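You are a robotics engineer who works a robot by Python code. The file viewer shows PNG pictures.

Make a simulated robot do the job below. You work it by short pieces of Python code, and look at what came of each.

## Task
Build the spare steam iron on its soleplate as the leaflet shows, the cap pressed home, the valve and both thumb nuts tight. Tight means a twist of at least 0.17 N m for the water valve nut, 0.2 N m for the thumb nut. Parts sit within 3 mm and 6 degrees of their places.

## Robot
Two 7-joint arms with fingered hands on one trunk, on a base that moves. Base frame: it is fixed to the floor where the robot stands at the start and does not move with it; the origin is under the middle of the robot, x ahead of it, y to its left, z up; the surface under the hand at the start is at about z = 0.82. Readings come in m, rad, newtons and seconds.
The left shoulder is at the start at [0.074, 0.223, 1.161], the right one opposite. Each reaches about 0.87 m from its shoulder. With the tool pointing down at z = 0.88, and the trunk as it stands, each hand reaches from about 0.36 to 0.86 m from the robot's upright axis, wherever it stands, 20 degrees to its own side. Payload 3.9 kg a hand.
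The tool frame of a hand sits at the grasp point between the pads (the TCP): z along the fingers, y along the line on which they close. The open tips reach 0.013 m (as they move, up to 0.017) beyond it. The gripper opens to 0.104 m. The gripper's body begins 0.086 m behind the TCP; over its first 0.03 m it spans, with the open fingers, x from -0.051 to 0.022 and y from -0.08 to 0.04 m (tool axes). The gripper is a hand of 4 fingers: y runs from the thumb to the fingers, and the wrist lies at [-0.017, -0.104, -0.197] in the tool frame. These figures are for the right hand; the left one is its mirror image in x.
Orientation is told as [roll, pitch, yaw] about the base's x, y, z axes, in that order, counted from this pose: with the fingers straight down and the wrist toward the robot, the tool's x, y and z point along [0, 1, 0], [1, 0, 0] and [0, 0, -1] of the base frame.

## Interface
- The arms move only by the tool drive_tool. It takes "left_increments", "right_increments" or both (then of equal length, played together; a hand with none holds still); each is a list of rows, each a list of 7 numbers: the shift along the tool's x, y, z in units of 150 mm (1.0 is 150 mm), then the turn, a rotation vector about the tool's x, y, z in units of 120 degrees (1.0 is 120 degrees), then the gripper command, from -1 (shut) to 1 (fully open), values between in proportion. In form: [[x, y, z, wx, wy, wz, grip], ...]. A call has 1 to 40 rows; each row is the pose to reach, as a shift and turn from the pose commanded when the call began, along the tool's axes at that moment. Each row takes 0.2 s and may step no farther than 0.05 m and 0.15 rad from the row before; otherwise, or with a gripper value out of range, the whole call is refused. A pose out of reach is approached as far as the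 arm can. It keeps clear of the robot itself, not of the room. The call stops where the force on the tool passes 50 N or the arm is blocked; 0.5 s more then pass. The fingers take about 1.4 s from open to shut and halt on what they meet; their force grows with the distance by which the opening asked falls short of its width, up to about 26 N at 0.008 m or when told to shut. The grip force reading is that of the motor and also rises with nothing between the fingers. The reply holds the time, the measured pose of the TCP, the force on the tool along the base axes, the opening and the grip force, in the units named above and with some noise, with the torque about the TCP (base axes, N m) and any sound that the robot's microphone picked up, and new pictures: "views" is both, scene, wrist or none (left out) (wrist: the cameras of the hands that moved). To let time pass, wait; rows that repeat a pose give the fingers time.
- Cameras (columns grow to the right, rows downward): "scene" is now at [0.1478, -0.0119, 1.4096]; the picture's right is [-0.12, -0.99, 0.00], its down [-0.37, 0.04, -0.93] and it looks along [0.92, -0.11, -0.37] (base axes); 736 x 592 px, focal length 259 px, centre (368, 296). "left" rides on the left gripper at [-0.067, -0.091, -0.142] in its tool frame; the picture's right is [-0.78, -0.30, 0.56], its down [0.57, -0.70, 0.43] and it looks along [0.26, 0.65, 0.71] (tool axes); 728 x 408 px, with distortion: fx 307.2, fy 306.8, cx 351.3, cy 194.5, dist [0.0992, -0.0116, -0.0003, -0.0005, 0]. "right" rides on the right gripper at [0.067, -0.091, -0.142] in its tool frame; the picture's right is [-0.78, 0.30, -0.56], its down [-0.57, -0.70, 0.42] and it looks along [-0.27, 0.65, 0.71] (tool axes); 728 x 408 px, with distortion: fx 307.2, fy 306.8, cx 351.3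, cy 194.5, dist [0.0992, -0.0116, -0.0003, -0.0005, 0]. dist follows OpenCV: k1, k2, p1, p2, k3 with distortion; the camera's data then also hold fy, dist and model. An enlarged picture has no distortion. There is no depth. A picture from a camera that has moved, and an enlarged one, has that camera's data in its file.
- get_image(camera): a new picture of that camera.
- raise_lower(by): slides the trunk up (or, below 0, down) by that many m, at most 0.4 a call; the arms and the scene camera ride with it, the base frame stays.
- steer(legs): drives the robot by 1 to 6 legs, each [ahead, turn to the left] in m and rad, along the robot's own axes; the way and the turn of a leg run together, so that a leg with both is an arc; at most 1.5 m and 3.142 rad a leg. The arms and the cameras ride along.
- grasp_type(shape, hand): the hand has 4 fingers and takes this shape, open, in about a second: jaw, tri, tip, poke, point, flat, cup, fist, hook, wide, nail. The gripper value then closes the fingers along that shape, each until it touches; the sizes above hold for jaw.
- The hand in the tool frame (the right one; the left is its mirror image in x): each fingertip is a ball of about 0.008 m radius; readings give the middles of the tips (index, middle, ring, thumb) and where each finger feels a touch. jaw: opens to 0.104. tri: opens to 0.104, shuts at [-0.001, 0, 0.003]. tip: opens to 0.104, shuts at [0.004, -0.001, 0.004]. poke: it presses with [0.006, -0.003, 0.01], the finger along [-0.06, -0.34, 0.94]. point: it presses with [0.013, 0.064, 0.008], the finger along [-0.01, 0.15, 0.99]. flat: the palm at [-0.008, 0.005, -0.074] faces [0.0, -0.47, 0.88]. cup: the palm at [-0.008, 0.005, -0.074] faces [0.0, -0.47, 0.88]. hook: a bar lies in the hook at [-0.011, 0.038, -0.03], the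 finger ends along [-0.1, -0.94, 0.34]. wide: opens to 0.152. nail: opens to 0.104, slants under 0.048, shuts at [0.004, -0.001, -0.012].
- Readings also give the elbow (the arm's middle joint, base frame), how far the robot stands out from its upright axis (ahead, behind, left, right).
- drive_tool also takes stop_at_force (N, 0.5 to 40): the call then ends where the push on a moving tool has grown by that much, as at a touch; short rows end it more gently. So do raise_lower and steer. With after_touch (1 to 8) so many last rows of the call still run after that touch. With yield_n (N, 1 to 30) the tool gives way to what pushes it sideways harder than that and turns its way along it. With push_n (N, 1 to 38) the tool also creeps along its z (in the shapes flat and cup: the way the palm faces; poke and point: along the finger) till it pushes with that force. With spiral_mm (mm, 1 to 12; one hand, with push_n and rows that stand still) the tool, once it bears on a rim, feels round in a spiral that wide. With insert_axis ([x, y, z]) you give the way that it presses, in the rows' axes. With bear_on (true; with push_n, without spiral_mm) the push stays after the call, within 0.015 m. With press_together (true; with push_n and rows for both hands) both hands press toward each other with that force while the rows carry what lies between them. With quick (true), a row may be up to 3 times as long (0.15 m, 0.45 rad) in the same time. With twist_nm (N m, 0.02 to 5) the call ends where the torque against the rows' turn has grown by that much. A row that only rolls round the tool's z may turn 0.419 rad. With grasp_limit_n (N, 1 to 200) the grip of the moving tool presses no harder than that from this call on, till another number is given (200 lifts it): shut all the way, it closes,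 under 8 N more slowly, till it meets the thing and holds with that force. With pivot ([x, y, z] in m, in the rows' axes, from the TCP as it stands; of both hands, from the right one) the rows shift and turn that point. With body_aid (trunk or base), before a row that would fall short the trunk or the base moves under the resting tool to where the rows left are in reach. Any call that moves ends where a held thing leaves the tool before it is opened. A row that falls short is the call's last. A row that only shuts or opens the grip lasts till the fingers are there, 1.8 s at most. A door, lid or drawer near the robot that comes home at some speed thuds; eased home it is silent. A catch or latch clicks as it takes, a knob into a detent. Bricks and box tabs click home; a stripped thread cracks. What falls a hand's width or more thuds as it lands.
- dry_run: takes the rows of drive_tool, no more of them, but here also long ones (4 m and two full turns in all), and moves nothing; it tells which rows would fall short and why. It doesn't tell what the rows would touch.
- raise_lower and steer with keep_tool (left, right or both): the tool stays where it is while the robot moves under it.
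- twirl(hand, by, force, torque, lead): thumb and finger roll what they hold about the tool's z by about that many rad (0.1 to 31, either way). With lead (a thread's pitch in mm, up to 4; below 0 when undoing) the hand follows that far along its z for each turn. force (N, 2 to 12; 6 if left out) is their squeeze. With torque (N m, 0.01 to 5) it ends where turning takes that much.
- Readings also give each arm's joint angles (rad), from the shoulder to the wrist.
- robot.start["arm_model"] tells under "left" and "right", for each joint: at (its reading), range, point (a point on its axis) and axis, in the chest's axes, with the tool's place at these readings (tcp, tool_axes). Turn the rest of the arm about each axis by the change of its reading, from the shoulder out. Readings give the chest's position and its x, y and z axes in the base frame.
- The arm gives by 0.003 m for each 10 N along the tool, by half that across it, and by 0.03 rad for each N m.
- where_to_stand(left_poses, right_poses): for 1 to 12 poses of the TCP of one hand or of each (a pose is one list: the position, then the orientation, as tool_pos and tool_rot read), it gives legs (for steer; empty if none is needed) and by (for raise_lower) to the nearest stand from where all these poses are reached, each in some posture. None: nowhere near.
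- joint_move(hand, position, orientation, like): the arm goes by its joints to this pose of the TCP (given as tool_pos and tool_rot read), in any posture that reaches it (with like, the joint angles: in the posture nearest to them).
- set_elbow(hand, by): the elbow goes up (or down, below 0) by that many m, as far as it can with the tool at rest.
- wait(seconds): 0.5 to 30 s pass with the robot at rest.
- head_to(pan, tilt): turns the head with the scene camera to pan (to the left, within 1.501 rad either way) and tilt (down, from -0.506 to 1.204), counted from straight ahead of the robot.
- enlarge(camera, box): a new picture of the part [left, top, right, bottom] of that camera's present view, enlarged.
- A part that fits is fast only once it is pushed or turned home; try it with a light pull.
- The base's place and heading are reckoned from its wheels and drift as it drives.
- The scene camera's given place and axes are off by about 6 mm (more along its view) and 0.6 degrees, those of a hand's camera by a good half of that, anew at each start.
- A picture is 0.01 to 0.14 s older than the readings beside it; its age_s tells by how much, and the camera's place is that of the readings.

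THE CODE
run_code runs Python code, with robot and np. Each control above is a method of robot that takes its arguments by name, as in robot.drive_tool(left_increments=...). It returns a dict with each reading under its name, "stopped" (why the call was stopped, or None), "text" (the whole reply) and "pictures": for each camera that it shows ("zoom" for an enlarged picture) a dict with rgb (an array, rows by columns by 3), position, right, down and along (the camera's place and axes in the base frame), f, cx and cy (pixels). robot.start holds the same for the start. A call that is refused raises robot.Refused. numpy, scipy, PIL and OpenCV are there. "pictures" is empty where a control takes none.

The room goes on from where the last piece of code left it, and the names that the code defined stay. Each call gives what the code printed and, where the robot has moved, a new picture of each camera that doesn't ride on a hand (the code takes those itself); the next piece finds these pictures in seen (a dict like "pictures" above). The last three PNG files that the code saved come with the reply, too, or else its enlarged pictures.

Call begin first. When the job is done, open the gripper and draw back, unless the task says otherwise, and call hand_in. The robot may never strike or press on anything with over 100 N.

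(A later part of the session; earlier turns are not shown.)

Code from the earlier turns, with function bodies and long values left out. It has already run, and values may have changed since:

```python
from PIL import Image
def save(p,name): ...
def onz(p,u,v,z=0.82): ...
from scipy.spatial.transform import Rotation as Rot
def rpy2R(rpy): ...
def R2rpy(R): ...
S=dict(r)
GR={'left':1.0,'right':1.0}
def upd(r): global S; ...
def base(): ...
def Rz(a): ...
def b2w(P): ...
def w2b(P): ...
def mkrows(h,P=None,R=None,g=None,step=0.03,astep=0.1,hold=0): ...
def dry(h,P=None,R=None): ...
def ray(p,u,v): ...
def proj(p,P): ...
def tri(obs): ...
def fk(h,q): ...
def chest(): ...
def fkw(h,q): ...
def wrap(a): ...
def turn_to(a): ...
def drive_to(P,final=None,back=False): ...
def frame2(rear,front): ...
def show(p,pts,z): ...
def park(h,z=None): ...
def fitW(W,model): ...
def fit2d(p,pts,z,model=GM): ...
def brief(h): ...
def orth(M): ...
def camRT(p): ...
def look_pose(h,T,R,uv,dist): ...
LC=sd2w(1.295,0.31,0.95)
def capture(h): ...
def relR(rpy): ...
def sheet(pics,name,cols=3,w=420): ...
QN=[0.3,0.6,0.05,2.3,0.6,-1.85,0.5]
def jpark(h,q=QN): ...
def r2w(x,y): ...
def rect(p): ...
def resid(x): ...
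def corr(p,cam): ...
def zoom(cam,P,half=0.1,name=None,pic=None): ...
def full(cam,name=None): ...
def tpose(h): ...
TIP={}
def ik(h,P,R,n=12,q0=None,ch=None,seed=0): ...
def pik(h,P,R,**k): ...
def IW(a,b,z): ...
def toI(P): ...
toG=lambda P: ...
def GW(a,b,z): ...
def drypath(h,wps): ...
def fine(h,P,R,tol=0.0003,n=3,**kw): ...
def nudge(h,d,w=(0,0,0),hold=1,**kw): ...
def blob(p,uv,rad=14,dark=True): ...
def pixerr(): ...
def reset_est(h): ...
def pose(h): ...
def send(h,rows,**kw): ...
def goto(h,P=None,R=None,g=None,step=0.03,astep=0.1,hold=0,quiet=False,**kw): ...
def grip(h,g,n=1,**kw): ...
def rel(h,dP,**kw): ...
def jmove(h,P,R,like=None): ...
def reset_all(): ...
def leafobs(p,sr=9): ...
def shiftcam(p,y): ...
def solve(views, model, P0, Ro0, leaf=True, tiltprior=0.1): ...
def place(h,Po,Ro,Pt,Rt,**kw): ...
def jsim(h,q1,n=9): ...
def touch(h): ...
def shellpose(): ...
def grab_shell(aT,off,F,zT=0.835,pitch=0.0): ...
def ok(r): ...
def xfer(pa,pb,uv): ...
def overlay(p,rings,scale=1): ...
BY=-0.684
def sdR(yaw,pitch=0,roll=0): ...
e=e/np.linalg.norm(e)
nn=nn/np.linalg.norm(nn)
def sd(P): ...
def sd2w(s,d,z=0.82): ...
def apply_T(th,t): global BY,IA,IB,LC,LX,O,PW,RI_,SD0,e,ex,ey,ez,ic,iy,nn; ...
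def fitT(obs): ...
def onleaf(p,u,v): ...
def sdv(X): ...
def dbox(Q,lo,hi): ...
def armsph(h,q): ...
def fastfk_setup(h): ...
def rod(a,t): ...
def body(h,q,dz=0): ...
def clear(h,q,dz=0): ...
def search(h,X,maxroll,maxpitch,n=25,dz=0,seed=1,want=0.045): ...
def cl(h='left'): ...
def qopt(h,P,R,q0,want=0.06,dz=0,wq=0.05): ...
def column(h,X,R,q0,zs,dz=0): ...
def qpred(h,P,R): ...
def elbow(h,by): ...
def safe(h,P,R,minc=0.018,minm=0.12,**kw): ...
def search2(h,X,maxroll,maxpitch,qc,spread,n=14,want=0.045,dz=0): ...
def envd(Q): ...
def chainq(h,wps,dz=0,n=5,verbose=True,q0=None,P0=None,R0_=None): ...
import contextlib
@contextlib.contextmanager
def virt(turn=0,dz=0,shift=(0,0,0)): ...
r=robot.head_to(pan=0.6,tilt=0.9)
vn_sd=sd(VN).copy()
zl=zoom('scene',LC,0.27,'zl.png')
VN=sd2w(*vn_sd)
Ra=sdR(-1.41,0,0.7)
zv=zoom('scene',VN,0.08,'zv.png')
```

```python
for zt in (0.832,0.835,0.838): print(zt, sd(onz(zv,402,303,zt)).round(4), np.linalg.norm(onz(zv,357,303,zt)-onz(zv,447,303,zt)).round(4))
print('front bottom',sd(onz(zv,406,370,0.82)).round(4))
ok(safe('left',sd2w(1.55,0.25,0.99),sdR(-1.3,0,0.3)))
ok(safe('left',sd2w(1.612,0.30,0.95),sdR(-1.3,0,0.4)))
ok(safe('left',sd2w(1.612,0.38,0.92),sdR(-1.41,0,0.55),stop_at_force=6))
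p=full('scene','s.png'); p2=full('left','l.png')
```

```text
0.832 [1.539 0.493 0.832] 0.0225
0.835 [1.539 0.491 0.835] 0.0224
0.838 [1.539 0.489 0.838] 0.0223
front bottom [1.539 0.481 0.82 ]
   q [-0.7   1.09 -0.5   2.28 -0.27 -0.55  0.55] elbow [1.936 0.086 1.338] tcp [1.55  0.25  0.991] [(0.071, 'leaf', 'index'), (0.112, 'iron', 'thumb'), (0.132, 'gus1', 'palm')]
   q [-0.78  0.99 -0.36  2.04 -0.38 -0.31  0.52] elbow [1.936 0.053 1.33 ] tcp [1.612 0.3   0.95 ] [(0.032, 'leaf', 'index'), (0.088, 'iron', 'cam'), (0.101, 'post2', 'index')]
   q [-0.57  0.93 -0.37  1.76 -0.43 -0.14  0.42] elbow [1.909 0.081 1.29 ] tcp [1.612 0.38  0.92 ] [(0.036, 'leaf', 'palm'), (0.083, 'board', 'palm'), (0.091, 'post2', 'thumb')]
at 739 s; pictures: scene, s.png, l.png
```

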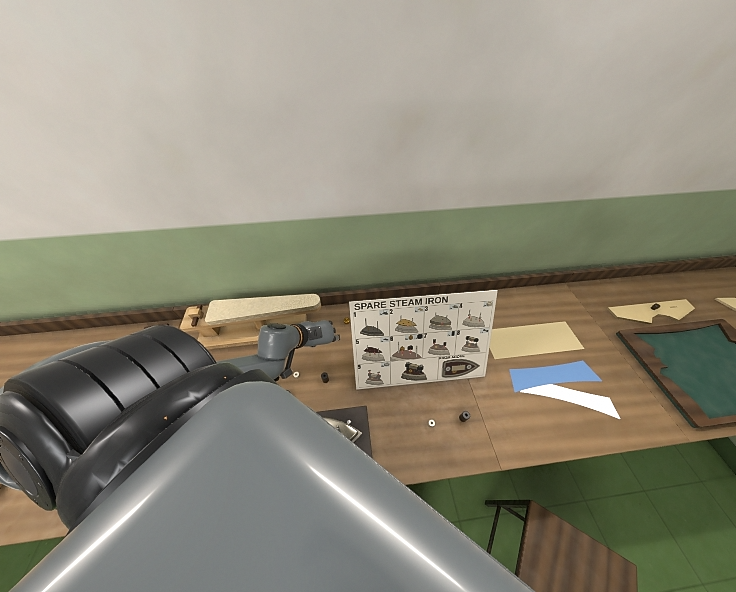

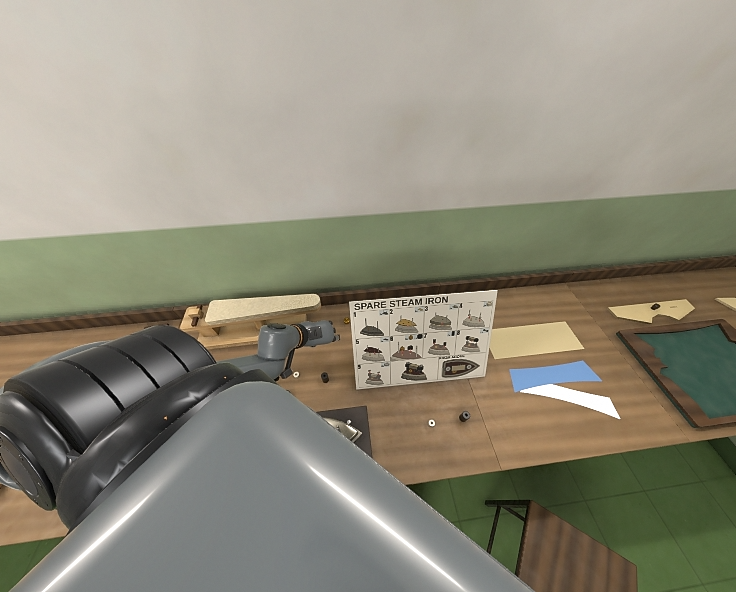

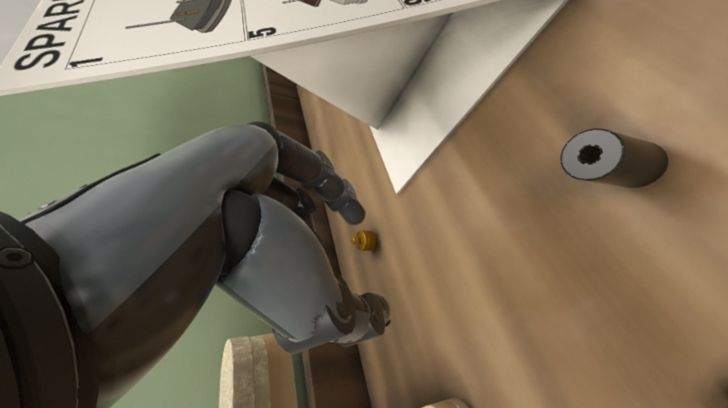

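```python
ok(safe('left',sd2w(1.585,0.43,0.885),Ra,stop_at_force=6))
za=zoom('left',VN,0.035,'za.png'); p2=full('left','l.png')
print(S['left_fingertips'])
```

```text
q [-0.41  0.64 -0.3   1.49 -0.59 -0.08  0.26] elbow [1.849 0.066 1.22 ] tcp [1.585 0.43  0.885] [(0.048, 'board', 'thumb'), (0.049, 'leaf', 'palm'), (0.076, 'post2', 'cam')]
[[-0.0092, 0.0302, 0.004], [0.0108, -0.0027, -0.0464], [0.0293, -0.0069, -0.054], [-0.0005, -0.0323, 0.0028]]
at 743 s; pictures: scene, za.png, l.png
```

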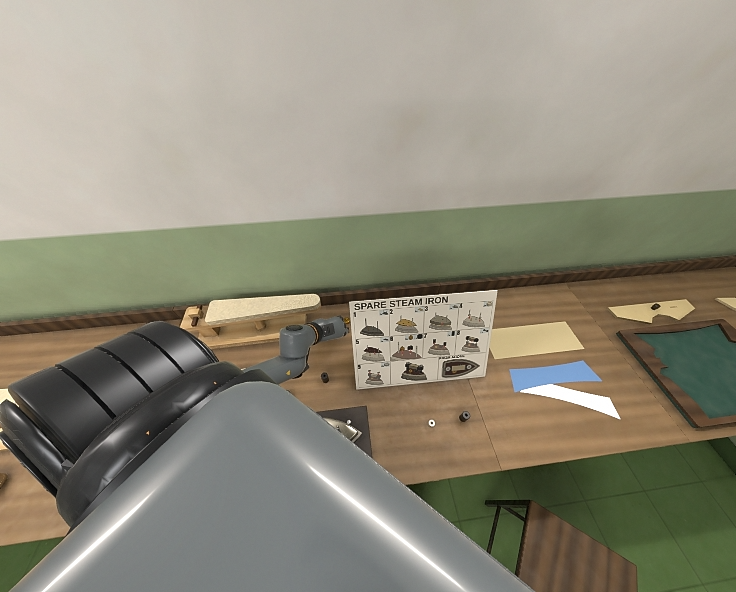

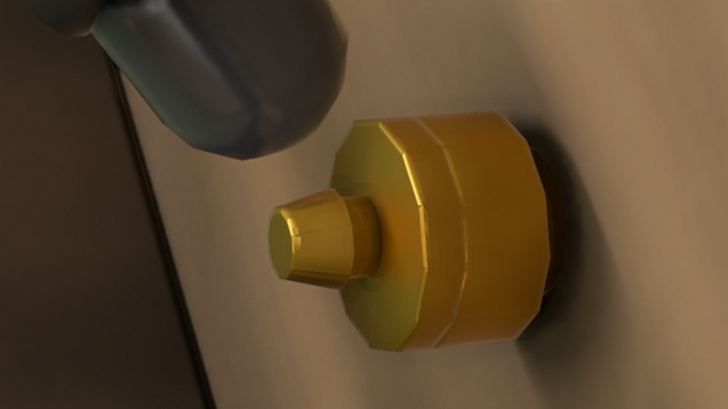

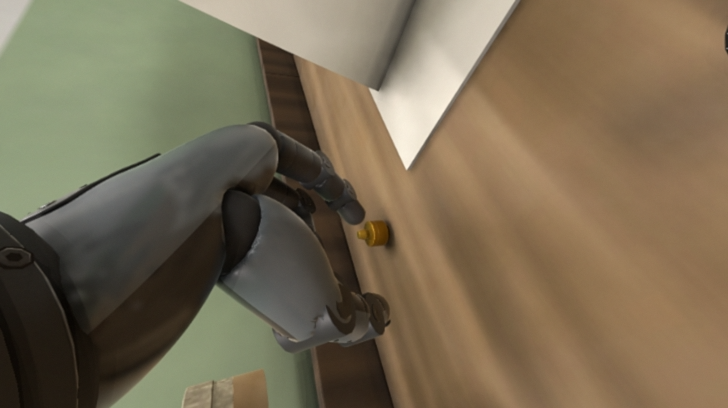

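```python
X1=tri([(zv,399,282),(za,281,243)]); X2=tri([(zv,402,303),(za,378,236)])
print(X1,X2)
def T3(x): return x[0] if isinstance(x,tuple) else x
X1=T3(X1);X2=T3(X2); print(sd(X1).round(4),sd(X2).round(4), (X1-X2).round(4))
import math
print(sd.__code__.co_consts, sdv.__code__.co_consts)
print(sdv(np.array([X1,X2])))
for z_ in (0.82,0.822,0.824,0.832,0.836,0.84): print(z_, proj(za,np.r_[X2[:2],z_]).round(0))
```

```text
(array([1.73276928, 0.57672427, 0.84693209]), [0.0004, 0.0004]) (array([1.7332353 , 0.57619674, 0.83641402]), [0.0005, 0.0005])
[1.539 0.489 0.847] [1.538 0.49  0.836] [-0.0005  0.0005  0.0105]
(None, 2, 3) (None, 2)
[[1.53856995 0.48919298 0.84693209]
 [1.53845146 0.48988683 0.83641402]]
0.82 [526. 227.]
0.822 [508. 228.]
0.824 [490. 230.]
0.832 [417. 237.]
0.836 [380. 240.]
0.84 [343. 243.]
at 743 s; pictures: none, as the robot has not moved
```

```python
VN=np.r_[(X1[:2]+X2[:2])/2,0.8305]
ti=np.array([-0.0082,0.0185,0.004]); th=np.array([-0.0003,-0.0205,0.003]); 
print((Ra@ti).round(4),(Ra@th).round(4))
def level(R,a,b):
    v=R@(a-b); ax=np.cross(v,[v[0],v[1],0]); ang=np.arctan2(abs(v[2]),np.hypot(v[0],v[1]))
    return Rot.from_rotvec(ax/np.linalg.norm(ax)*ang).as_matrix()@R
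Rb=level(Ra,ti,th); print((Rb@ti).round(4),(Rb@th).round(4))
mid=(ti+th)/2
Pg=VN-Rb@mid
qs=chainq('left',[(Pg+np.array([0,0,0.035])+0.005*e-0.01*nn,Rb),(Pg,Rb)])
Rb2=level(sdR(-1.3,0,0.6),ti,th);Pg2=VN-Rb2@mid
qs=chainq('left',[(Pg2+np.array([0,0,0.035])+0.005*e-0.01*nn,Rb2),(Pg2,Rb2)])
Rb3=level(sdR(-1.5,0,0.6),ti,th);Pg3=VN-Rb3@mid
qs=chainq('left',[(Pg3+np.array([0,0,0.035])+0.005*e-0.01*nn,Rb3),(Pg3,Rb3)])
```

```text
[-0.0124 -0.0143 -0.0083] [ 0.0116  0.017  -0.0025]
[-0.013  -0.0151 -0.0055] [ 0.0113  0.0165 -0.0055]
[1.543 0.481 0.871] [-0.22  0.51 -0.22  1.23 -0.54  0.12  0.2 ] mg 0.91 (0.026, 'board', 'thumb') [(0.026, 'board', 'thumb'), (0.052, 'post2', 'cam'), (0.058, 'leaf', 'drum')]
[1.538 0.491 0.836] [-0.12  0.41 -0.16  1.02 -0.53  0.22  0.08] mg 0.81 (0.027, 'board', 'flange') [(0.027, 'board', 'flange'), (0.027, 'post2', 'cam'), (0.04, 'table', 'thumb')]
[1.544 0.481 0.871] [-0.2   0.6  -0.33  1.28 -0.45 -0.02  0.35] mg 0.95 (0.028, 'board', 'thumb') [(0.028, 'board', 'thumb'), (0.049, 'leaf', 'drum'), (0.067, 'post2', 'cam')]
[1.539 0.491 0.836] [-0.11  0.48 -0.27  1.07 -0.47  0.08  0.24] mg 0.88 (0.026, 'board', 'flange') [(0.026, 'board', 'flange'), (0.039, 'post2', 'cam'), (0.043, 'table', 'index')]
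[1.543 0.481 0.871] [-0.15  0.73 -0.43  1.21 -0.44  0.18  0.36] mg 1.00 (0.017, 'board', 'flange') [(0.017, 'board', 'flange'), (0.069, 'gus1', 'index'), (0.072, 'leaf', 'drum')]
[1.538 0.491 0.836] [-0.06  0.61 -0.41  0.99 -0.42  0.27  0.25] mg 0.96 (0.008, 'board', 'flange') [(0.008, 'board', 'flange'), (0.043, 'table', 'index'), (0.05, 'post2', 'cam')]
at 743 s; pictures: none, as the robot has not moved
```

```python
Rb=Rb2; Pg=Pg2
ok(safe('left',Pg+np.array([0,0,0.032])+0.005*e-0.01*nn,Rb,stop_at_force=5))
ok(safe('left',Pg,Rb,stop_at_force=4))
brief('left')
za=zoom('left',VN,0.05,'za.png'); zv=zoom('scene',VN,0.08,'zv.png')
P,R=pose('left'); print([ (sdv((P+R@np.array(t))[None])[0]-sdv(VN[None])[0]).round(4) for t in S['left_fingertips']])
```

```text
q [-0.2   0.59 -0.32  1.27 -0.46 -0.01  0.33] elbow [1.805 0.107 1.201] tcp [1.544 0.481 0.868] [(0.029, 'board', 'thumb'), (0.049, 'leaf', 'drum'), (0.064, 'post2', 'cam')]
   q [-0.11  0.49 -0.28  1.07 -0.46  0.08  0.25] elbow [1.769 0.114 1.187] tcp [1.539 0.491 0.836] [(0.026, 'board', 'flange'), (0.04, 'post2', 'cam'), (0.043, 'table', 'index')]
left t 747.6 pos [1.7346 0.5756 0.8366] rot [ 0.58  -0.127 -1.977] F [-1.2, 0.6, 2.2] T [0.05, 0.01, 0.01] w 0.0464 gf 0.0 stop 
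   > left_touch: [-, -, -, [-0.003, -0.0346, 0.0124]]
[array([-0.0312,  0.0047,  0.0011]), array([ 0.004 , -0.0164,  0.0495]), array([ 0.0131, -0.0072,  0.0653]), array([ 0.0304, -0.0053,  0.0003])]
at 748 s; pictures: scene, za.png, zv.png
```

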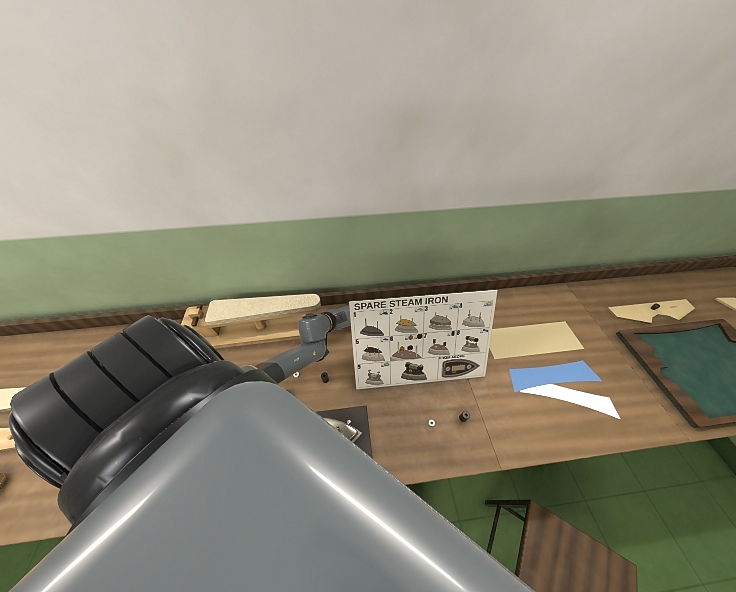

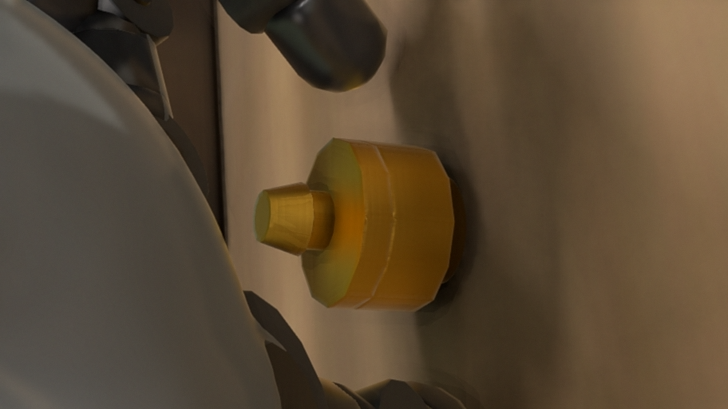

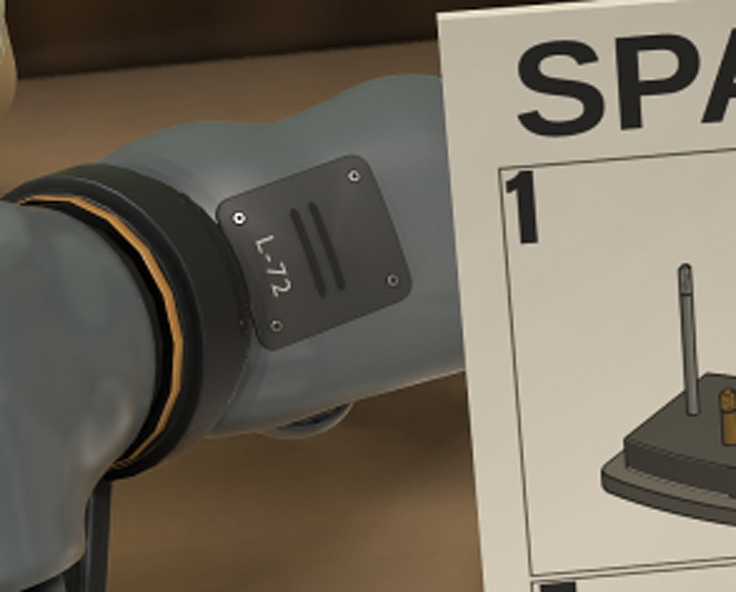

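```python
rel('left',[0,0,0.0015],quiet=True)
grip('left',-1,4,grasp_limit_n=12)
za=zoom('left',VN,0.05,'za.png')
print(S['left_fingertips'])
```

```text
left t 750.5 pos [1.7347 0.5765 0.8374] rot [ 0.576 -0.13  -1.977] F [-0.6, 0.0, -0.3] T [-0.02, 0.01, -0.03] w 0.0144 gf 12.1 stop 
   > left_mean force: [0.1, 0.21, 0.19]
   > left_touch: [[-0.0064, 0.0078, 0.0029], -, -, [0.0007, -0.0131, 0.0025]]
[[-0.0079, 0.0122, 0.0039], [0.0106, -0.0029, -0.0538], [0.0303, -0.0067, -0.0624], [0.0019, -0.0193, 0.0034]]
at 751 s; pictures: scene, za.png
```

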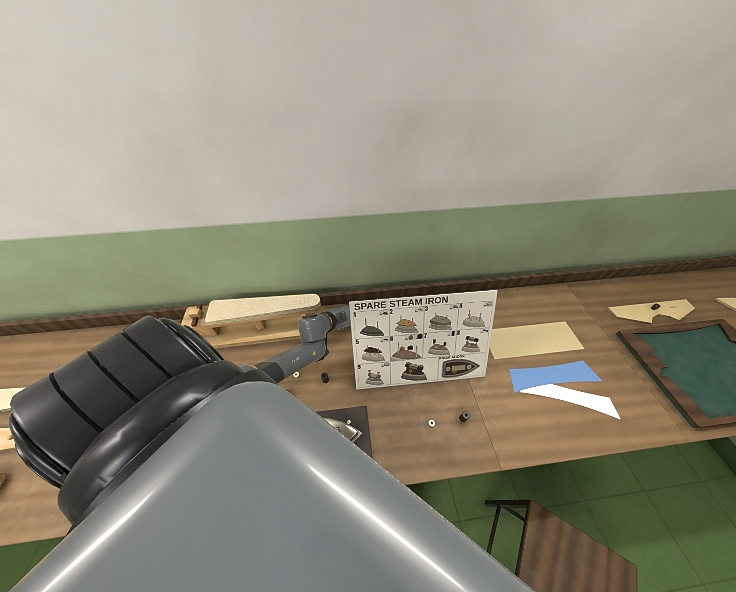

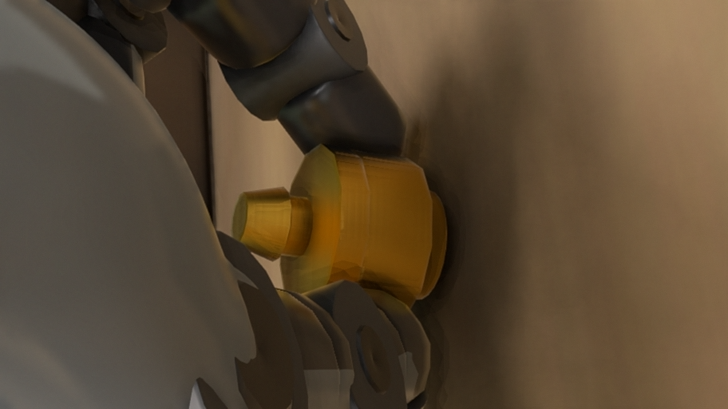

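```python
ok(safe('left',Pg+np.array([0,0,0.032])+0.005*e-0.01*nn,Rb,stop_at_force=6)); brief('left')
ok(safe('left',sd2w(1.585,0.43,0.885),Rb,stop_at_force=6))
ok(safe('left',sd2w(1.612,0.38,0.92),Rb,stop_at_force=6))
ok(safe('left',sd2w(1.615,0.30,0.96),Rb))
brief('left')
P,R=pose('left'); za=zoom('left',P,0.05,'za.png'); p=full('scene')
```

```text
q [-0.2   0.6  -0.33  1.27 -0.44 -0.02  0.34] elbow [1.804 0.109 1.202] tcp [1.544 0.481 0.868] [(0.03, 'board', 'thumb'), (0.048, 'leaf', 'drum'), (0.065, 'post2', 'cam')]
left t 752.2 pos [1.7294 0.5866 0.8683] rot [ 0.579 -0.127 -1.976] F [-0.1, 0.0, 0.3] T [-0.01, -0.02, -0.02] w 0.0142 gf 11.6 stop 
   > left_touch: [[-0.0053, 0.0087, 0.003], -, -, [0.0018, -0.0132, 0.0021]]
   q [-0.42  0.61 -0.26  1.48 -0.48 -0.02  0.32] elbow [1.847 0.059 1.218] tcp [1.585 0.43  0.885] [(0.05, 'board', 'palm'), (0.055, 'leaf', 'palm'), (0.079, 'post2', 'cam')]
   q [-0.64  0.64 -0.2   1.72 -0.52 -0.05  0.33] elbow [1.884 0.015 1.25 ] tcp [1.612 0.38  0.92 ] [(0.039, 'leaf', 'palm'), (0.079, 'iron', 'cross'), (0.082, 'board', 'palm')]
   q [-0.91  0.55 -0.18  2.   -0.62 -0.1   0.29] elbow [ 1.902 -0.058  1.288] tcp [1.615 0.3   0.96 ] [(0.041, 'leaf', 'index'), (0.057, 'iron', 'cam'), (0.11, 'post2', 'thumb')]
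left t 760.2 pos [1.6334 0.7545 0.9605] rot [ 0.578 -0.13  -1.977] F [0.6, -0.8, 0.8] T [0.01, 0.01, -0.01] w 0.0141 gf 12.3 stop 
   > left_touch: [[-0.0062, 0.0077, 0.0027], -, -, [0.0001, -0.0133, 0.0013]]
at 760 s; pictures: scene, za.png
```

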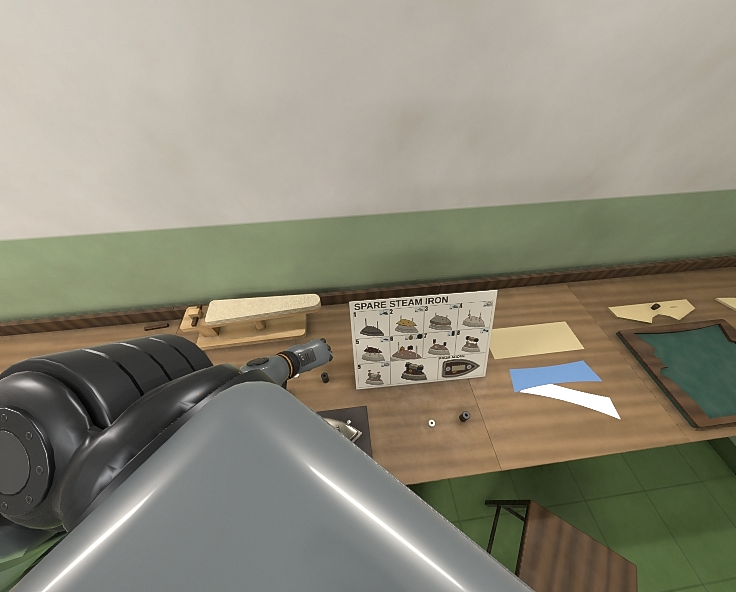

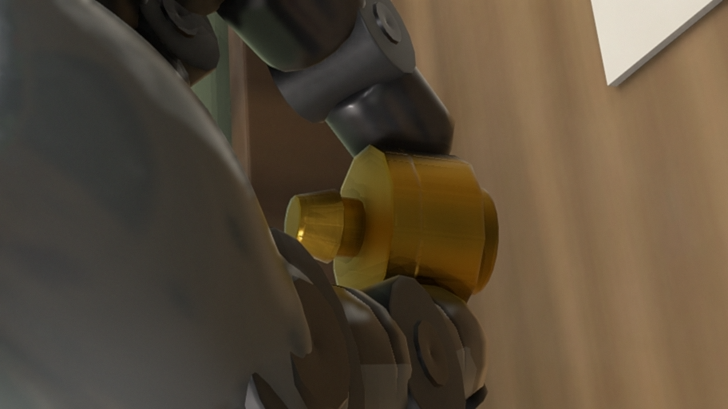

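```python
for yw_ in (0,-0.3,-0.6):
    Rc_=Rz(yw_)@Rb; print(yw_)
    qs=chainq('left',[(sd2w(1.55,0.24,1.0),Rz(yw_*0.3)@Rb),(sd2w(1.45,0.16,1.0),Rz(yw_*0.7)@Rb),(sd2w(1.395,0.125,0.93),Rc_),(sd2w(1.395,0.125,0.837),Rc_)])
```

```text
0
[1.55 0.24 1.  ] [-0.97  0.48 -0.36  2.2  -0.75 -0.3   0.24] mg 0.18 (0.042, 'leaf', 'index') [(0.088, 'leaf', 'index'), (0.094, 'iron', 'cam'), (0.157, 'post2', 'thumb')]
[1.45 0.16 1.  ] [-0.95  0.18 -0.64  2.12 -1.08 -0.41  0.21] mg 0.20 (0.066, 'iron', 'thumb') [(0.077, 'iron', 'thumb'), (0.158, 'leaf', 'index'), (0.207, 'table', 'index')]
[1.395 0.125 0.93 ] [-0.83  0.03 -0.63  1.76 -1.52 -0.37  0.63] mg 0.33 (0.076, 'iron', 'thumb') [(0.09, 'iron', 'thumb'), (0.137, 'table', 'index'), (0.153, 'leaf', 'index')]
[1.395 0.125 0.837] [-0.55  0.15 -0.66  1.4  -1.75 -0.47  1.16] mg 0.55 (0.044, 'iron', 'thumb') [(0.044, 'iron', 'thumb'), (0.044, 'table', 'index'), (0.11, 'leaf', 'index')]
-0.3
[1.55 0.24 1.  ] [-0.96  0.58 -0.35  2.2  -0.7  -0.25  0.25] mg 0.19 (0.043, 'leaf', 'index') [(0.092, 'leaf', 'index'), (0.093, 'iron', 'cam'), (0.155, 'post2', 'thumb')]
[1.45 0.16 1.  ] [-0.84  0.45 -0.66  2.18 -0.86 -0.41  0.14] mg 0.31 (0.068, 'iron', 'thumb') [(0.075, 'iron', 'thumb'), (0.166, 'leaf', 'index'), (0.207, 'table', 'index')]
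[1.395 0.125 0.93 ] [-0.75  0.23 -0.68  1.85 -1.02 -0.26  0.16] mg 0.40 (0.072, 'iron', 'thumb') [(0.081, 'iron', 'drum'), (0.137, 'table', 'index'), (0.159, 'leaf', 'thumb')]
[1.395 0.125 0.837] [-0.77 -0.22 -0.34  1.46 -1.13  0.16 -0.11] mg 0.18 (0.024, 'iron', 'drum') [(0.024, 'iron', 'drum'), (0.044, 'table', 'index'), (0.116, 'leaf', 'thumb')]
-0.6
[1.55 0.24 1.  ] [-0.95  0.67 -0.34  2.19 -0.67 -0.19  0.25] mg 0.20 (0.044, 'leaf', 'index') [(0.093, 'iron', 'cam'), (0.095, 'leaf', 'index'), (0.154, 'post2', 'thumb')]
[1.45 0.16 1.  ] [-0.73  0.72 -0.69  2.21 -0.7  -0.36  0.14] mg 0.30 (0.071, 'iron', 'thumb') [(0.075, 'iron', 'thumb'), (0.158, 'leaf', 'thumb'), (0.206, 'post2', 'thumb')]
[1.395 0.125 0.93 ] [-0.52  0.6  -0.84  1.92 -0.7  -0.26  0.08] mg 0.59 (0.062, 'iron', 'cam') [(0.062, 'iron', 'cam'), (0.137, 'table', 'index'), (0.146, 'leaf', 'thumb')]
[1.395 0.125 0.837] [-0.55  0.29 -0.66  1.53 -0.79  0.04 -0.05] mg 0.60 (-0.011, 'iron', 'drum') [(-0.011, 'iron', 'drum'), (0.044, 'table', 'index'), (0.101, 'leaf', 'thumb')]
at 760 s; pictures: none, as the robot has not moved
```

```python
ok(safe('left',sd2w(1.55,0.24,1.0),Rb))
ok(safe('left',sd2w(1.45,0.16,1.0),Rb))
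ok(safe('left',sd2w(1.395,0.125,0.93),Rb))
ok(safe('left',sd2w(1.395,0.125,0.85),Rb,stop_at_force=6))
r=goto('left',sd2w(1.395,0.125,0.832),Rb,step=0.002,stop_at_force=2.5)
P,R=pose('left'); za=zoom('left',P,0.05,'za.png')
```

```text
q [-0.96  0.5  -0.37  2.19 -0.77 -0.31  0.28] elbow [ 1.892 -0.086  1.288] tcp [1.55 0.24 1.  ] [(0.089, 'leaf', 'index'), (0.094, 'iron', 'cam'), (0.157, 'post2', 'thumb')]
   q [-0.92  0.23 -0.66  2.12 -1.09 -0.46  0.27] elbow [ 1.828 -0.133  1.259] tcp [1.45  0.159 1.   ] [(0.078, 'iron', 'thumb'), (0.158, 'leaf', 'index'), (0.207, 'table', 'index')]
   q [-0.68  0.21 -0.76  1.77 -1.37 -0.56  0.69] elbow [ 1.799 -0.088  1.21 ] tcp [1.395 0.125 0.93 ] [(0.091, 'iron', 'thumb'), (0.137, 'table', 'index'), (0.153, 'leaf', 'index')]
   q [-0.51  0.23 -0.76  1.45 -1.57 -0.56  1.09] elbow [ 1.779 -0.043  1.187] tcp [1.395 0.125 0.85 ] [(0.047, 'iron', 'thumb'), (0.057, 'table', 'index'), (0.114, 'leaf', 'index')]
left t 772.1 pos [1.359  0.6922 0.8355] rot [ 0.579 -0.128 -1.975] F [-0.3, 0.5, 0.9] T [-0.01, 0.0, -0.02] w 0.0157 gf 11.7 stop stopped in row 10 (left hand): the force on the tool changed by as much as was asked; the 
   > left_touch: [[-0.0069, 0.0092, 0.0036], -, -, [-0.001, -0.0136, 0.0026]]
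at 772 s; pictures: scene, za.png
```

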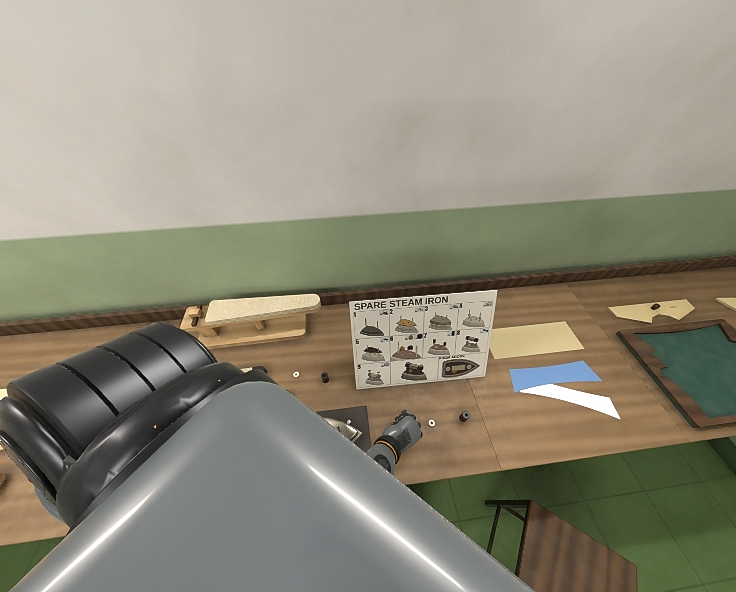

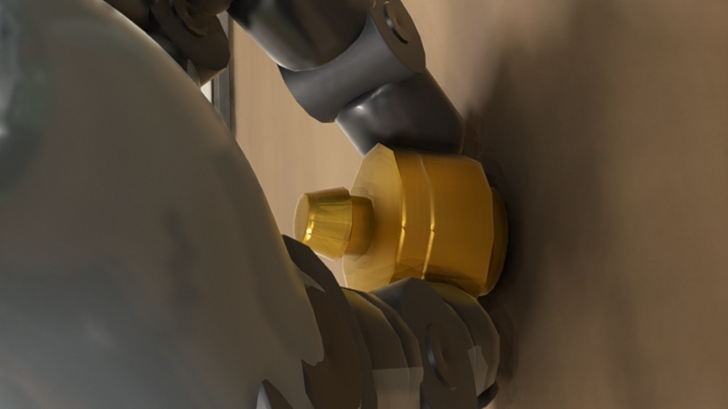

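```python
grip('left',-0.55,2); grip('left',-0.15,2)
P,R=pose('left'); za=zoom('left',P,0.05,'za.png')
ok(safe('left',sd2w(1.39,0.12,0.93),Rb))
VN=sd2w(1.395,0.125,0.83); zv=zoom('scene',VN,0.08,'zv.png')
```

```text
left t 773.5 pos [1.3591 0.692  0.8355] rot [ 0.579 -0.127 -1.974] F [0.6, -0.6, 1.3] T [0.0, -0.02, -0.04] w 0.0249 gf 0.1 stop 
   > left_mean force: [0.23, 0.16, 0.58]
left t 774.8 pos [1.359  0.693  0.8365] rot [ 0.581 -0.126 -1.976] F [0.3, -1.9, 3.7] T [0.12, -0.13, -0.02] w 0.0478 gf 0.0 stop 
   > left_mean force: [-0.05, -0.81, 2.32]
   > left_touch: [-, -, -, [-0.0027, -0.0403, 0.0122]]
   q [-0.68  0.2  -0.78  1.76 -1.39 -0.58  0.7 ] elbow [ 1.797 -0.089  1.208] tcp [1.391 0.119 0.93 ] [(0.094, 'iron', 'thumb'), (0.138, 'table', 'index'), (0.159, 'leaf', 'index')]
at 777 s; pictures: scene, za.png, zv.png
```

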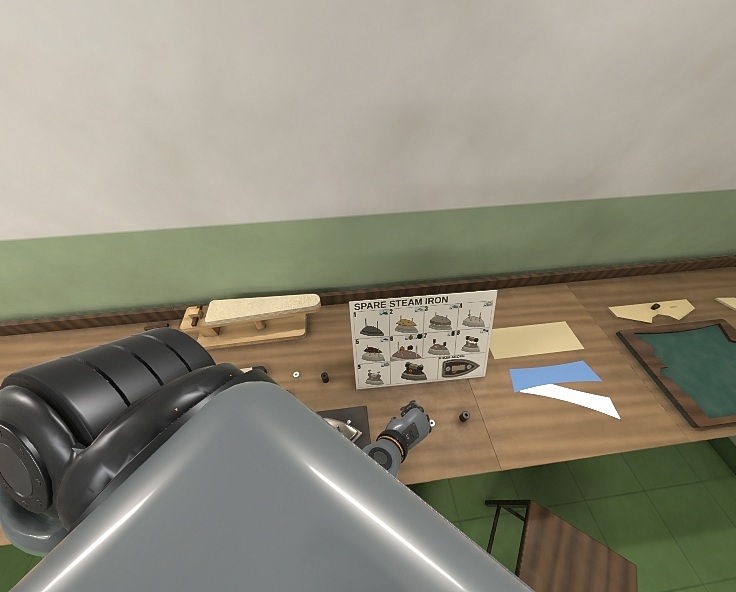

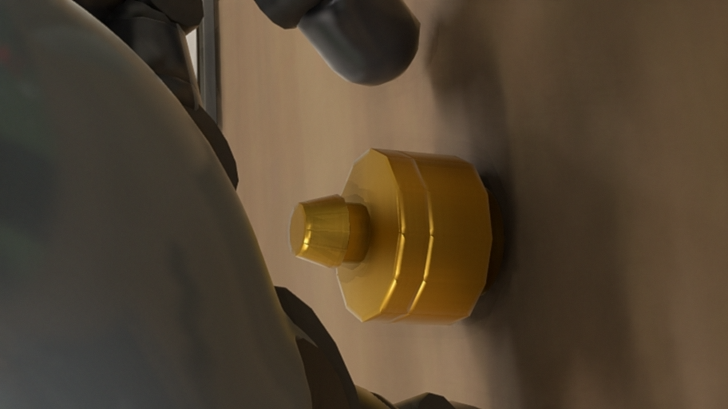

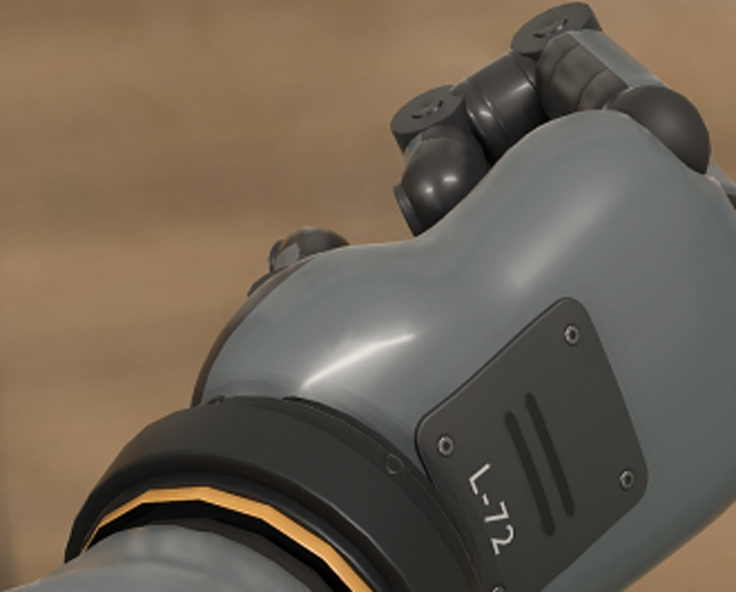

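```python
qs=chainq('left',[(sd2w(1.33,0.12,1.0),Rb),(sd2w(1.27,0.12,1.10),Rb)])
print(sd(pose('right')[0]))
```

```text
[1.33 0.12 1.  ] [-0.64  0.04 -0.87  1.88 -1.19 -0.73  0.33] mg 0.45 (0.112, 'iron', 'thumb') [(0.181, 'iron', 'thumb'), (0.193, 'leaf', 'index'), (0.207, 'table', 'index')]
[1.27 0.12 1.1 ] [-0.56 -0.18 -1.    1.97 -1.1  -0.97  0.01] mg 0.23 (0.199, 'iron', 'thumb') [(0.242, 'leaf', 'index'), (0.249, 'iron', 'fore0'), (0.269, 'gus2', 'index')]
[ 0.981 -0.009  1.28 ]
at 777 s; pictures: none, as the robot has not moved
```

```python
ok(safe('left',sd2w(1.34,0.12,1.0),Rb)); ok(safe('left',sd2w(1.29,0.11,1.10),Rb))
b=base(); a=wrap(BY-b[2]); print(a)
r=robot.steer(legs=[[0,float(a)]]); upd(r); print(r['stopped'],base()); reset_all()
r=robot.steer(legs=[[-0.25,0]]); upd(r); print(r['stopped'],base(),sd(np.r_[base()[:2],0])); reset_all()
r=robot.head_to(pan=0.0,tilt=0.75); upd(r)
cl('left'); cl('right')
```

```text
q [-0.5   0.22 -0.96  1.91 -1.13 -0.88  0.46] elbow [ 1.777 -0.05   1.187] tcp [1.34 0.12 1.  ] [(0.172, 'iron', 'thumb'), (0.193, 'leaf', 'index'), (0.207, 'table', 'thumb')]
   q [-0.18  0.19 -1.16  2.07 -0.9  -1.32  0.32] elbow [1.717 0.018 1.157] tcp [1.29  0.11  1.099] [(0.153, 'iron', 'upper'), (0.251, 'leaf', 'index'), (0.283, 'gus2', 'index')]
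0.6950170636399609
None [ 1.2278  0.9884 -0.682 ]
None [ 1.0297  1.1447 -0.681 ] [ 1.54  -0.415  0.   ]
   q [-0.18  0.19 -1.16  2.07 -0.9  -1.32  0.33] elbow [ 1.792 -0.386  1.16 ] tcp [ 1.524 -0.044  1.099] [(0.2, 'iron', 'index'), (0.306, 'table', 'index'), (0.358, 'leaf', 'index')]
   q [-0.21  1.43  0.25  2.41  1.08 -1.23  0.79] elbow [ 1.029 -0.347  1.41 ] tcp [1.21  0.062 1.281] [(0.341, 'leaf', 'index'), (0.354, 'gus2', 'index'), (0.412, 'gus1', 'index')]
at 787 s; pictures: scene
```

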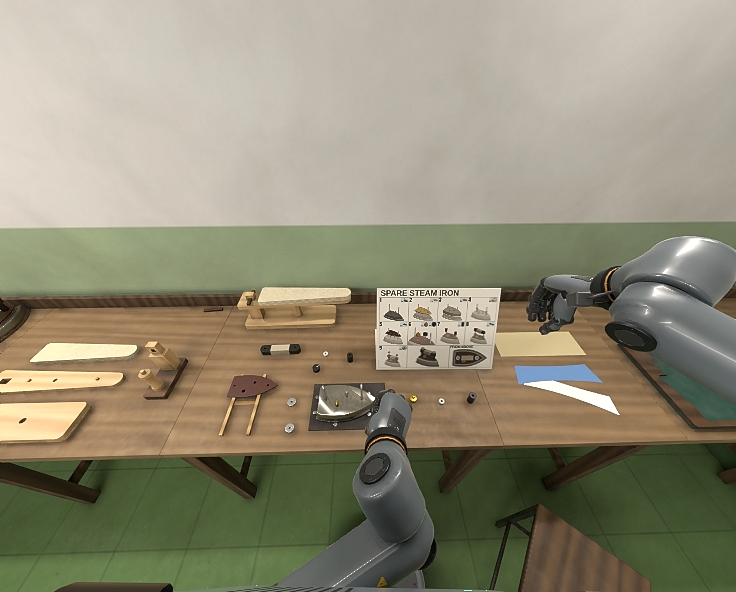

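```python
HD=base()[2]
qs=chainq('left',[(sd2w(1.70,0.02,1.17),sdR(-0.5,0,0.2)),(sd2w(1.82,0.05,1.20),sdR(-0.3,0,0))])
print(QN)
```

```text
[1.7  0.02 1.17] [-0.1   0.22 -0.41  2.47  0.02 -1.63 -0.09] mg 0.04 (0.194, 'iron', 'index') [(0.223, 'iron', 'index'), (0.359, 'leaf', 'index'), (0.379, 'table', 'index')]
[1.82 0.05 1.2 ] [ 0.04  0.2   0.13  2.38  0.42 -1.79 -0.13] mg 0.13 (0.228, 'iron', 'index') [(0.274, 'iron', 'index'), (0.411, 'table', 'index'), (0.413, 'leaf', 'index')]
[0.3, 0.6, 0.05, 2.3, 0.6, -1.85, 0.5]
at 787 s; pictures: none, as the robot has not moved
```

```python
ok(safe('left',sd2w(1.70,0.07,1.15),sdR(-0.5,-0.15,0.2),step=0.03,astep=0.1))
ok(safe('left',sd2w(1.86,0.10,1.22),sdR(-0.2,-0.4,0),step=0.03,astep=0.1))
cz=S['chest position'][2]; print(cz)
r=robot.raise_lower(by=1.24-cz); upd(r); reset_all(); print(r['stopped'])
cl('left'); cl('right')
zl=zoom('scene',LC,0.27)
for sr_ in (30,9): 
    ob=leafobs(zl,sr_); fitT([(zl,X,uv) for X,uv in ob])
reset_all(); HD=BY
zi=zoom('scene',IW(0,0.03,0.85),0.32,'zi.png')
```

```text
q [-0.11  0.36 -0.39  2.36  0.11 -1.31  0.  ] elbow [ 1.855 -0.349  1.17 ] tcp [1.7   0.07  1.149] [(0.204, 'iron', 'index'), (0.317, 'leaf', 'index'), (0.347, 'post2', 'index')]
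   q [-0.17  0.39  0.18  2.37  0.56 -1.17 -0.04] elbow [ 1.879 -0.366  1.179] tcp [1.86  0.099 1.219] [(0.318, 'iron', 'thumb'), (0.417, 'table', 'thumb'), (0.432, 'board', 'index')]
1.4442
None
   q [-0.17  0.38  0.18  2.37  0.56 -1.16 -0.04] elbow [ 1.879 -0.366  0.976] tcp [1.86  0.099 1.015] [(0.171, 'iron', 'index'), (0.212, 'table', 'thumb'), (0.306, 'post2', 'index')]
   q [-0.21  1.43  0.24  2.41  1.07 -1.23  0.8 ] elbow [ 1.03  -0.345  1.207] tcp [1.21  0.062 1.077] [(0.238, 'leaf', 'index'), (0.272, 'gus2', 'index'), (0.287, 'table', 'index')]
n 139 dtheta -0.002 shift mm [-2.4  0.9] rms 0.13
n 140 dtheta -0.0001 shift mm [-0. -0.] rms 0.1
at 794 s; pictures: scene, zi.png
```

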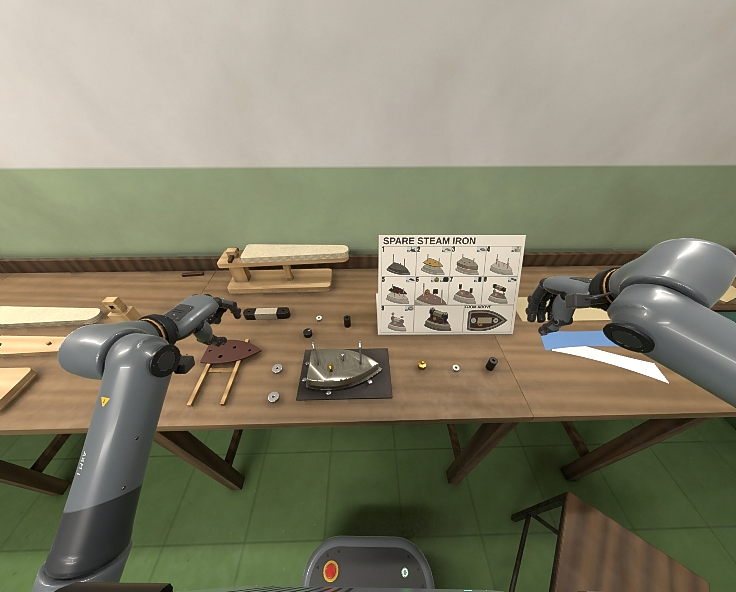

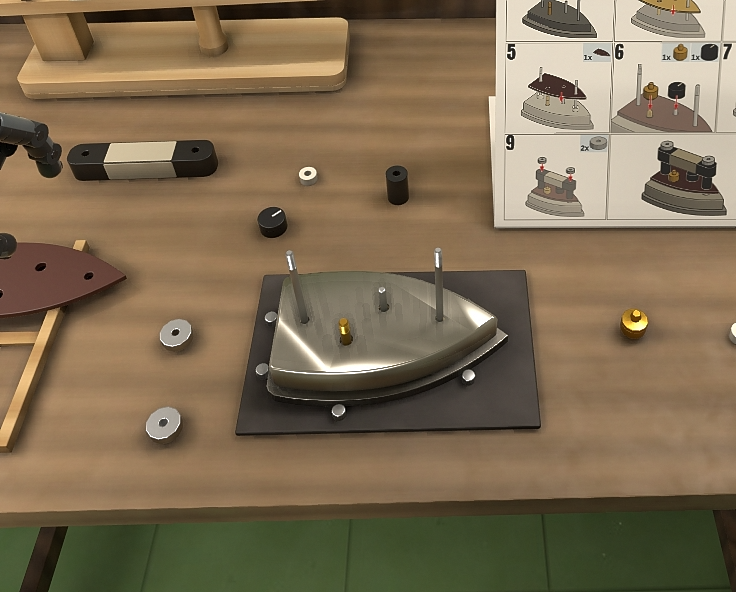

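```python
for i,bx in enumerate([[450,243,530,307],[378,272,458,336],[450,275,526,336]]):
    r=robot.enlarge(camera='scene',box=bx); Image.fromarray(r['pictures']['zoom']['rgb']).save(f'lf{i}.png')
for k in 'rftv': print(k,proj(zi,TIP[k]).round(1))
```

```text
r [288.8 252.4]
f [438.2 249.5]
t [382.2 289.5]
v [343.7 321. ]
at 794 s; pictures: lf0.png, lf1.png, lf2.png
```

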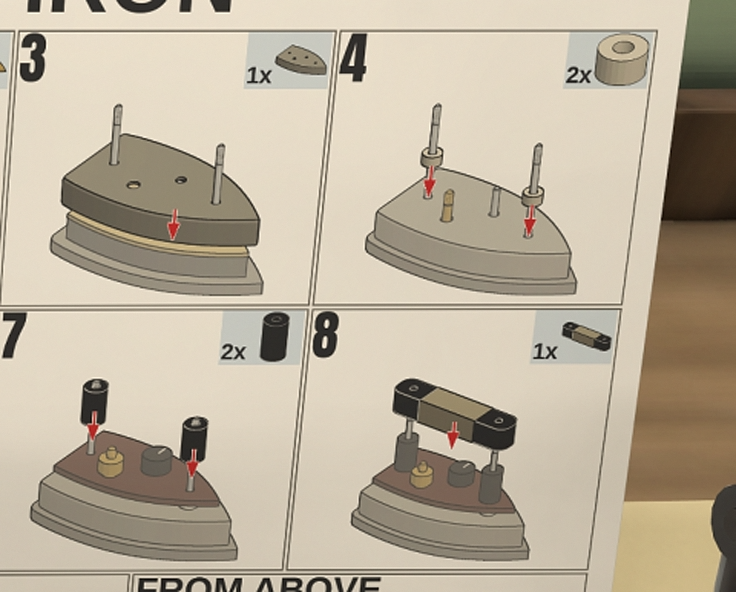

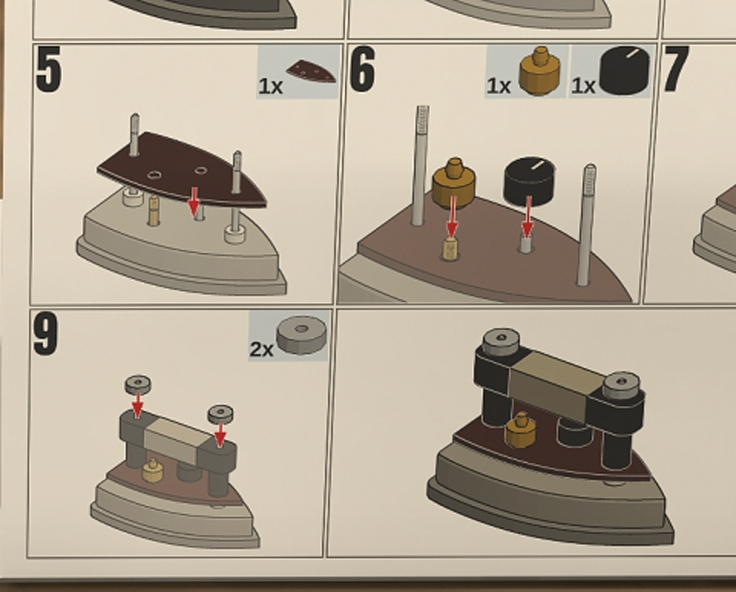

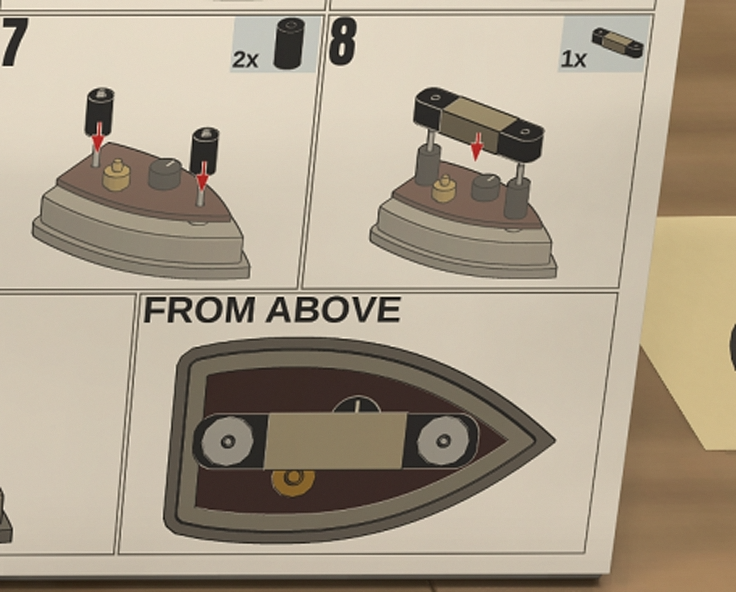

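```python
r=robot.grasp_type(shape='nail',hand='right'); upd(r); GR['right']=1.0; reset_all()
grip('right',-0.4,2,grasp_limit_n=5)
SP2=sd2w(1.30,0.115,0.825)
zs_=zoom('scene',SP2,0.06,'zs.png')
Rn=sdR(0.2)
qs=chainq('right',[(sd2w(1.27,0.10,1.0),Rn),(sd2w(1.30,0.115,0.88),Rn),(sd2w(1.30,0.115,0.816),Rn)])
qs=chainq('right',[(sd2w(1.27,0.10,1.0),Rn),(sd2w(1.566,0.103,1.0),Rn),(sd2w(1.566,0.103,0.92),Rn)])
print(S['right_fingertips'])
```

```text
right t 796.8 pos [1.1941 0.5881 1.0772] rot [ 0.     0.005 -0.681] F [-0.1, 0.9, -0.2] T [0.01, 0.0, 0.01] w 0.0315 gf 0.1 stop 
   > right_mean force: [-0.12, -0.1, 0.14]
[1.27 0.1  1.  ] [ 0.14  1.32 -0.31  2.31  0.87 -1.09  0.72] mg 0.21 (0.169, 'leaf', 'index') [(0.169, 'leaf', 'index'), (0.211, 'table', 'index'), (0.242, 'gus2', 'palm')]
[1.3   0.115 0.88 ] [ 0.17  1.06 -0.61  2.09  0.51 -0.98  0.74] mg 0.42 (0.091, 'table', 'index') [(0.091, 'table', 'index'), (0.096, 'leaf', 'index'), (0.172, 'iron', 'index')]
[1.3   0.115 0.816] [ 0.14  0.96 -0.68  1.94  0.4  -0.87  0.73] mg 0.57 (0.027, 'table', 'index') [(0.027, 'table', 'index'), (0.067, 'leaf', 'index'), (0.162, 'iron', 'cam')]
[1.27 0.1  1.  ] [ 0.14  1.32 -0.31  2.31  0.87 -1.09  0.72] mg 0.21 (0.169, 'leaf', 'index') [(0.169, 'leaf', 'index'), (0.211, 'table', 'index'), (0.242, 'gus2', 'palm')]
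[1.566 0.103 1.   ] [ 0.8   0.54 -0.99  2.08  0.41 -1.61  1.14] mg 0.40 (0.058, 'iron', 'index') [(0.058, 'iron', 'index'), (0.176, 'leaf', 'index'), (0.191, 'post2', 'index')]
[1.566 0.103 0.92 ] [ 0.7   0.55 -1.11  1.98  0.28 -1.44  1.17] mg 0.54 (0.008, 'iron', 'palm') [(0.008, 'iron', 'palm'), (0.131, 'table', 'index'), (0.134, 'post2', 'index')]
[[0.0083, 0.0224, -0.0115], [-0.0099, -0.0029, -0.0466], [-0.0299, -0.0068, -0.0544], [0.0015, -0.0241, -0.0129]]
at 797 s; pictures: scene, zs.png
```

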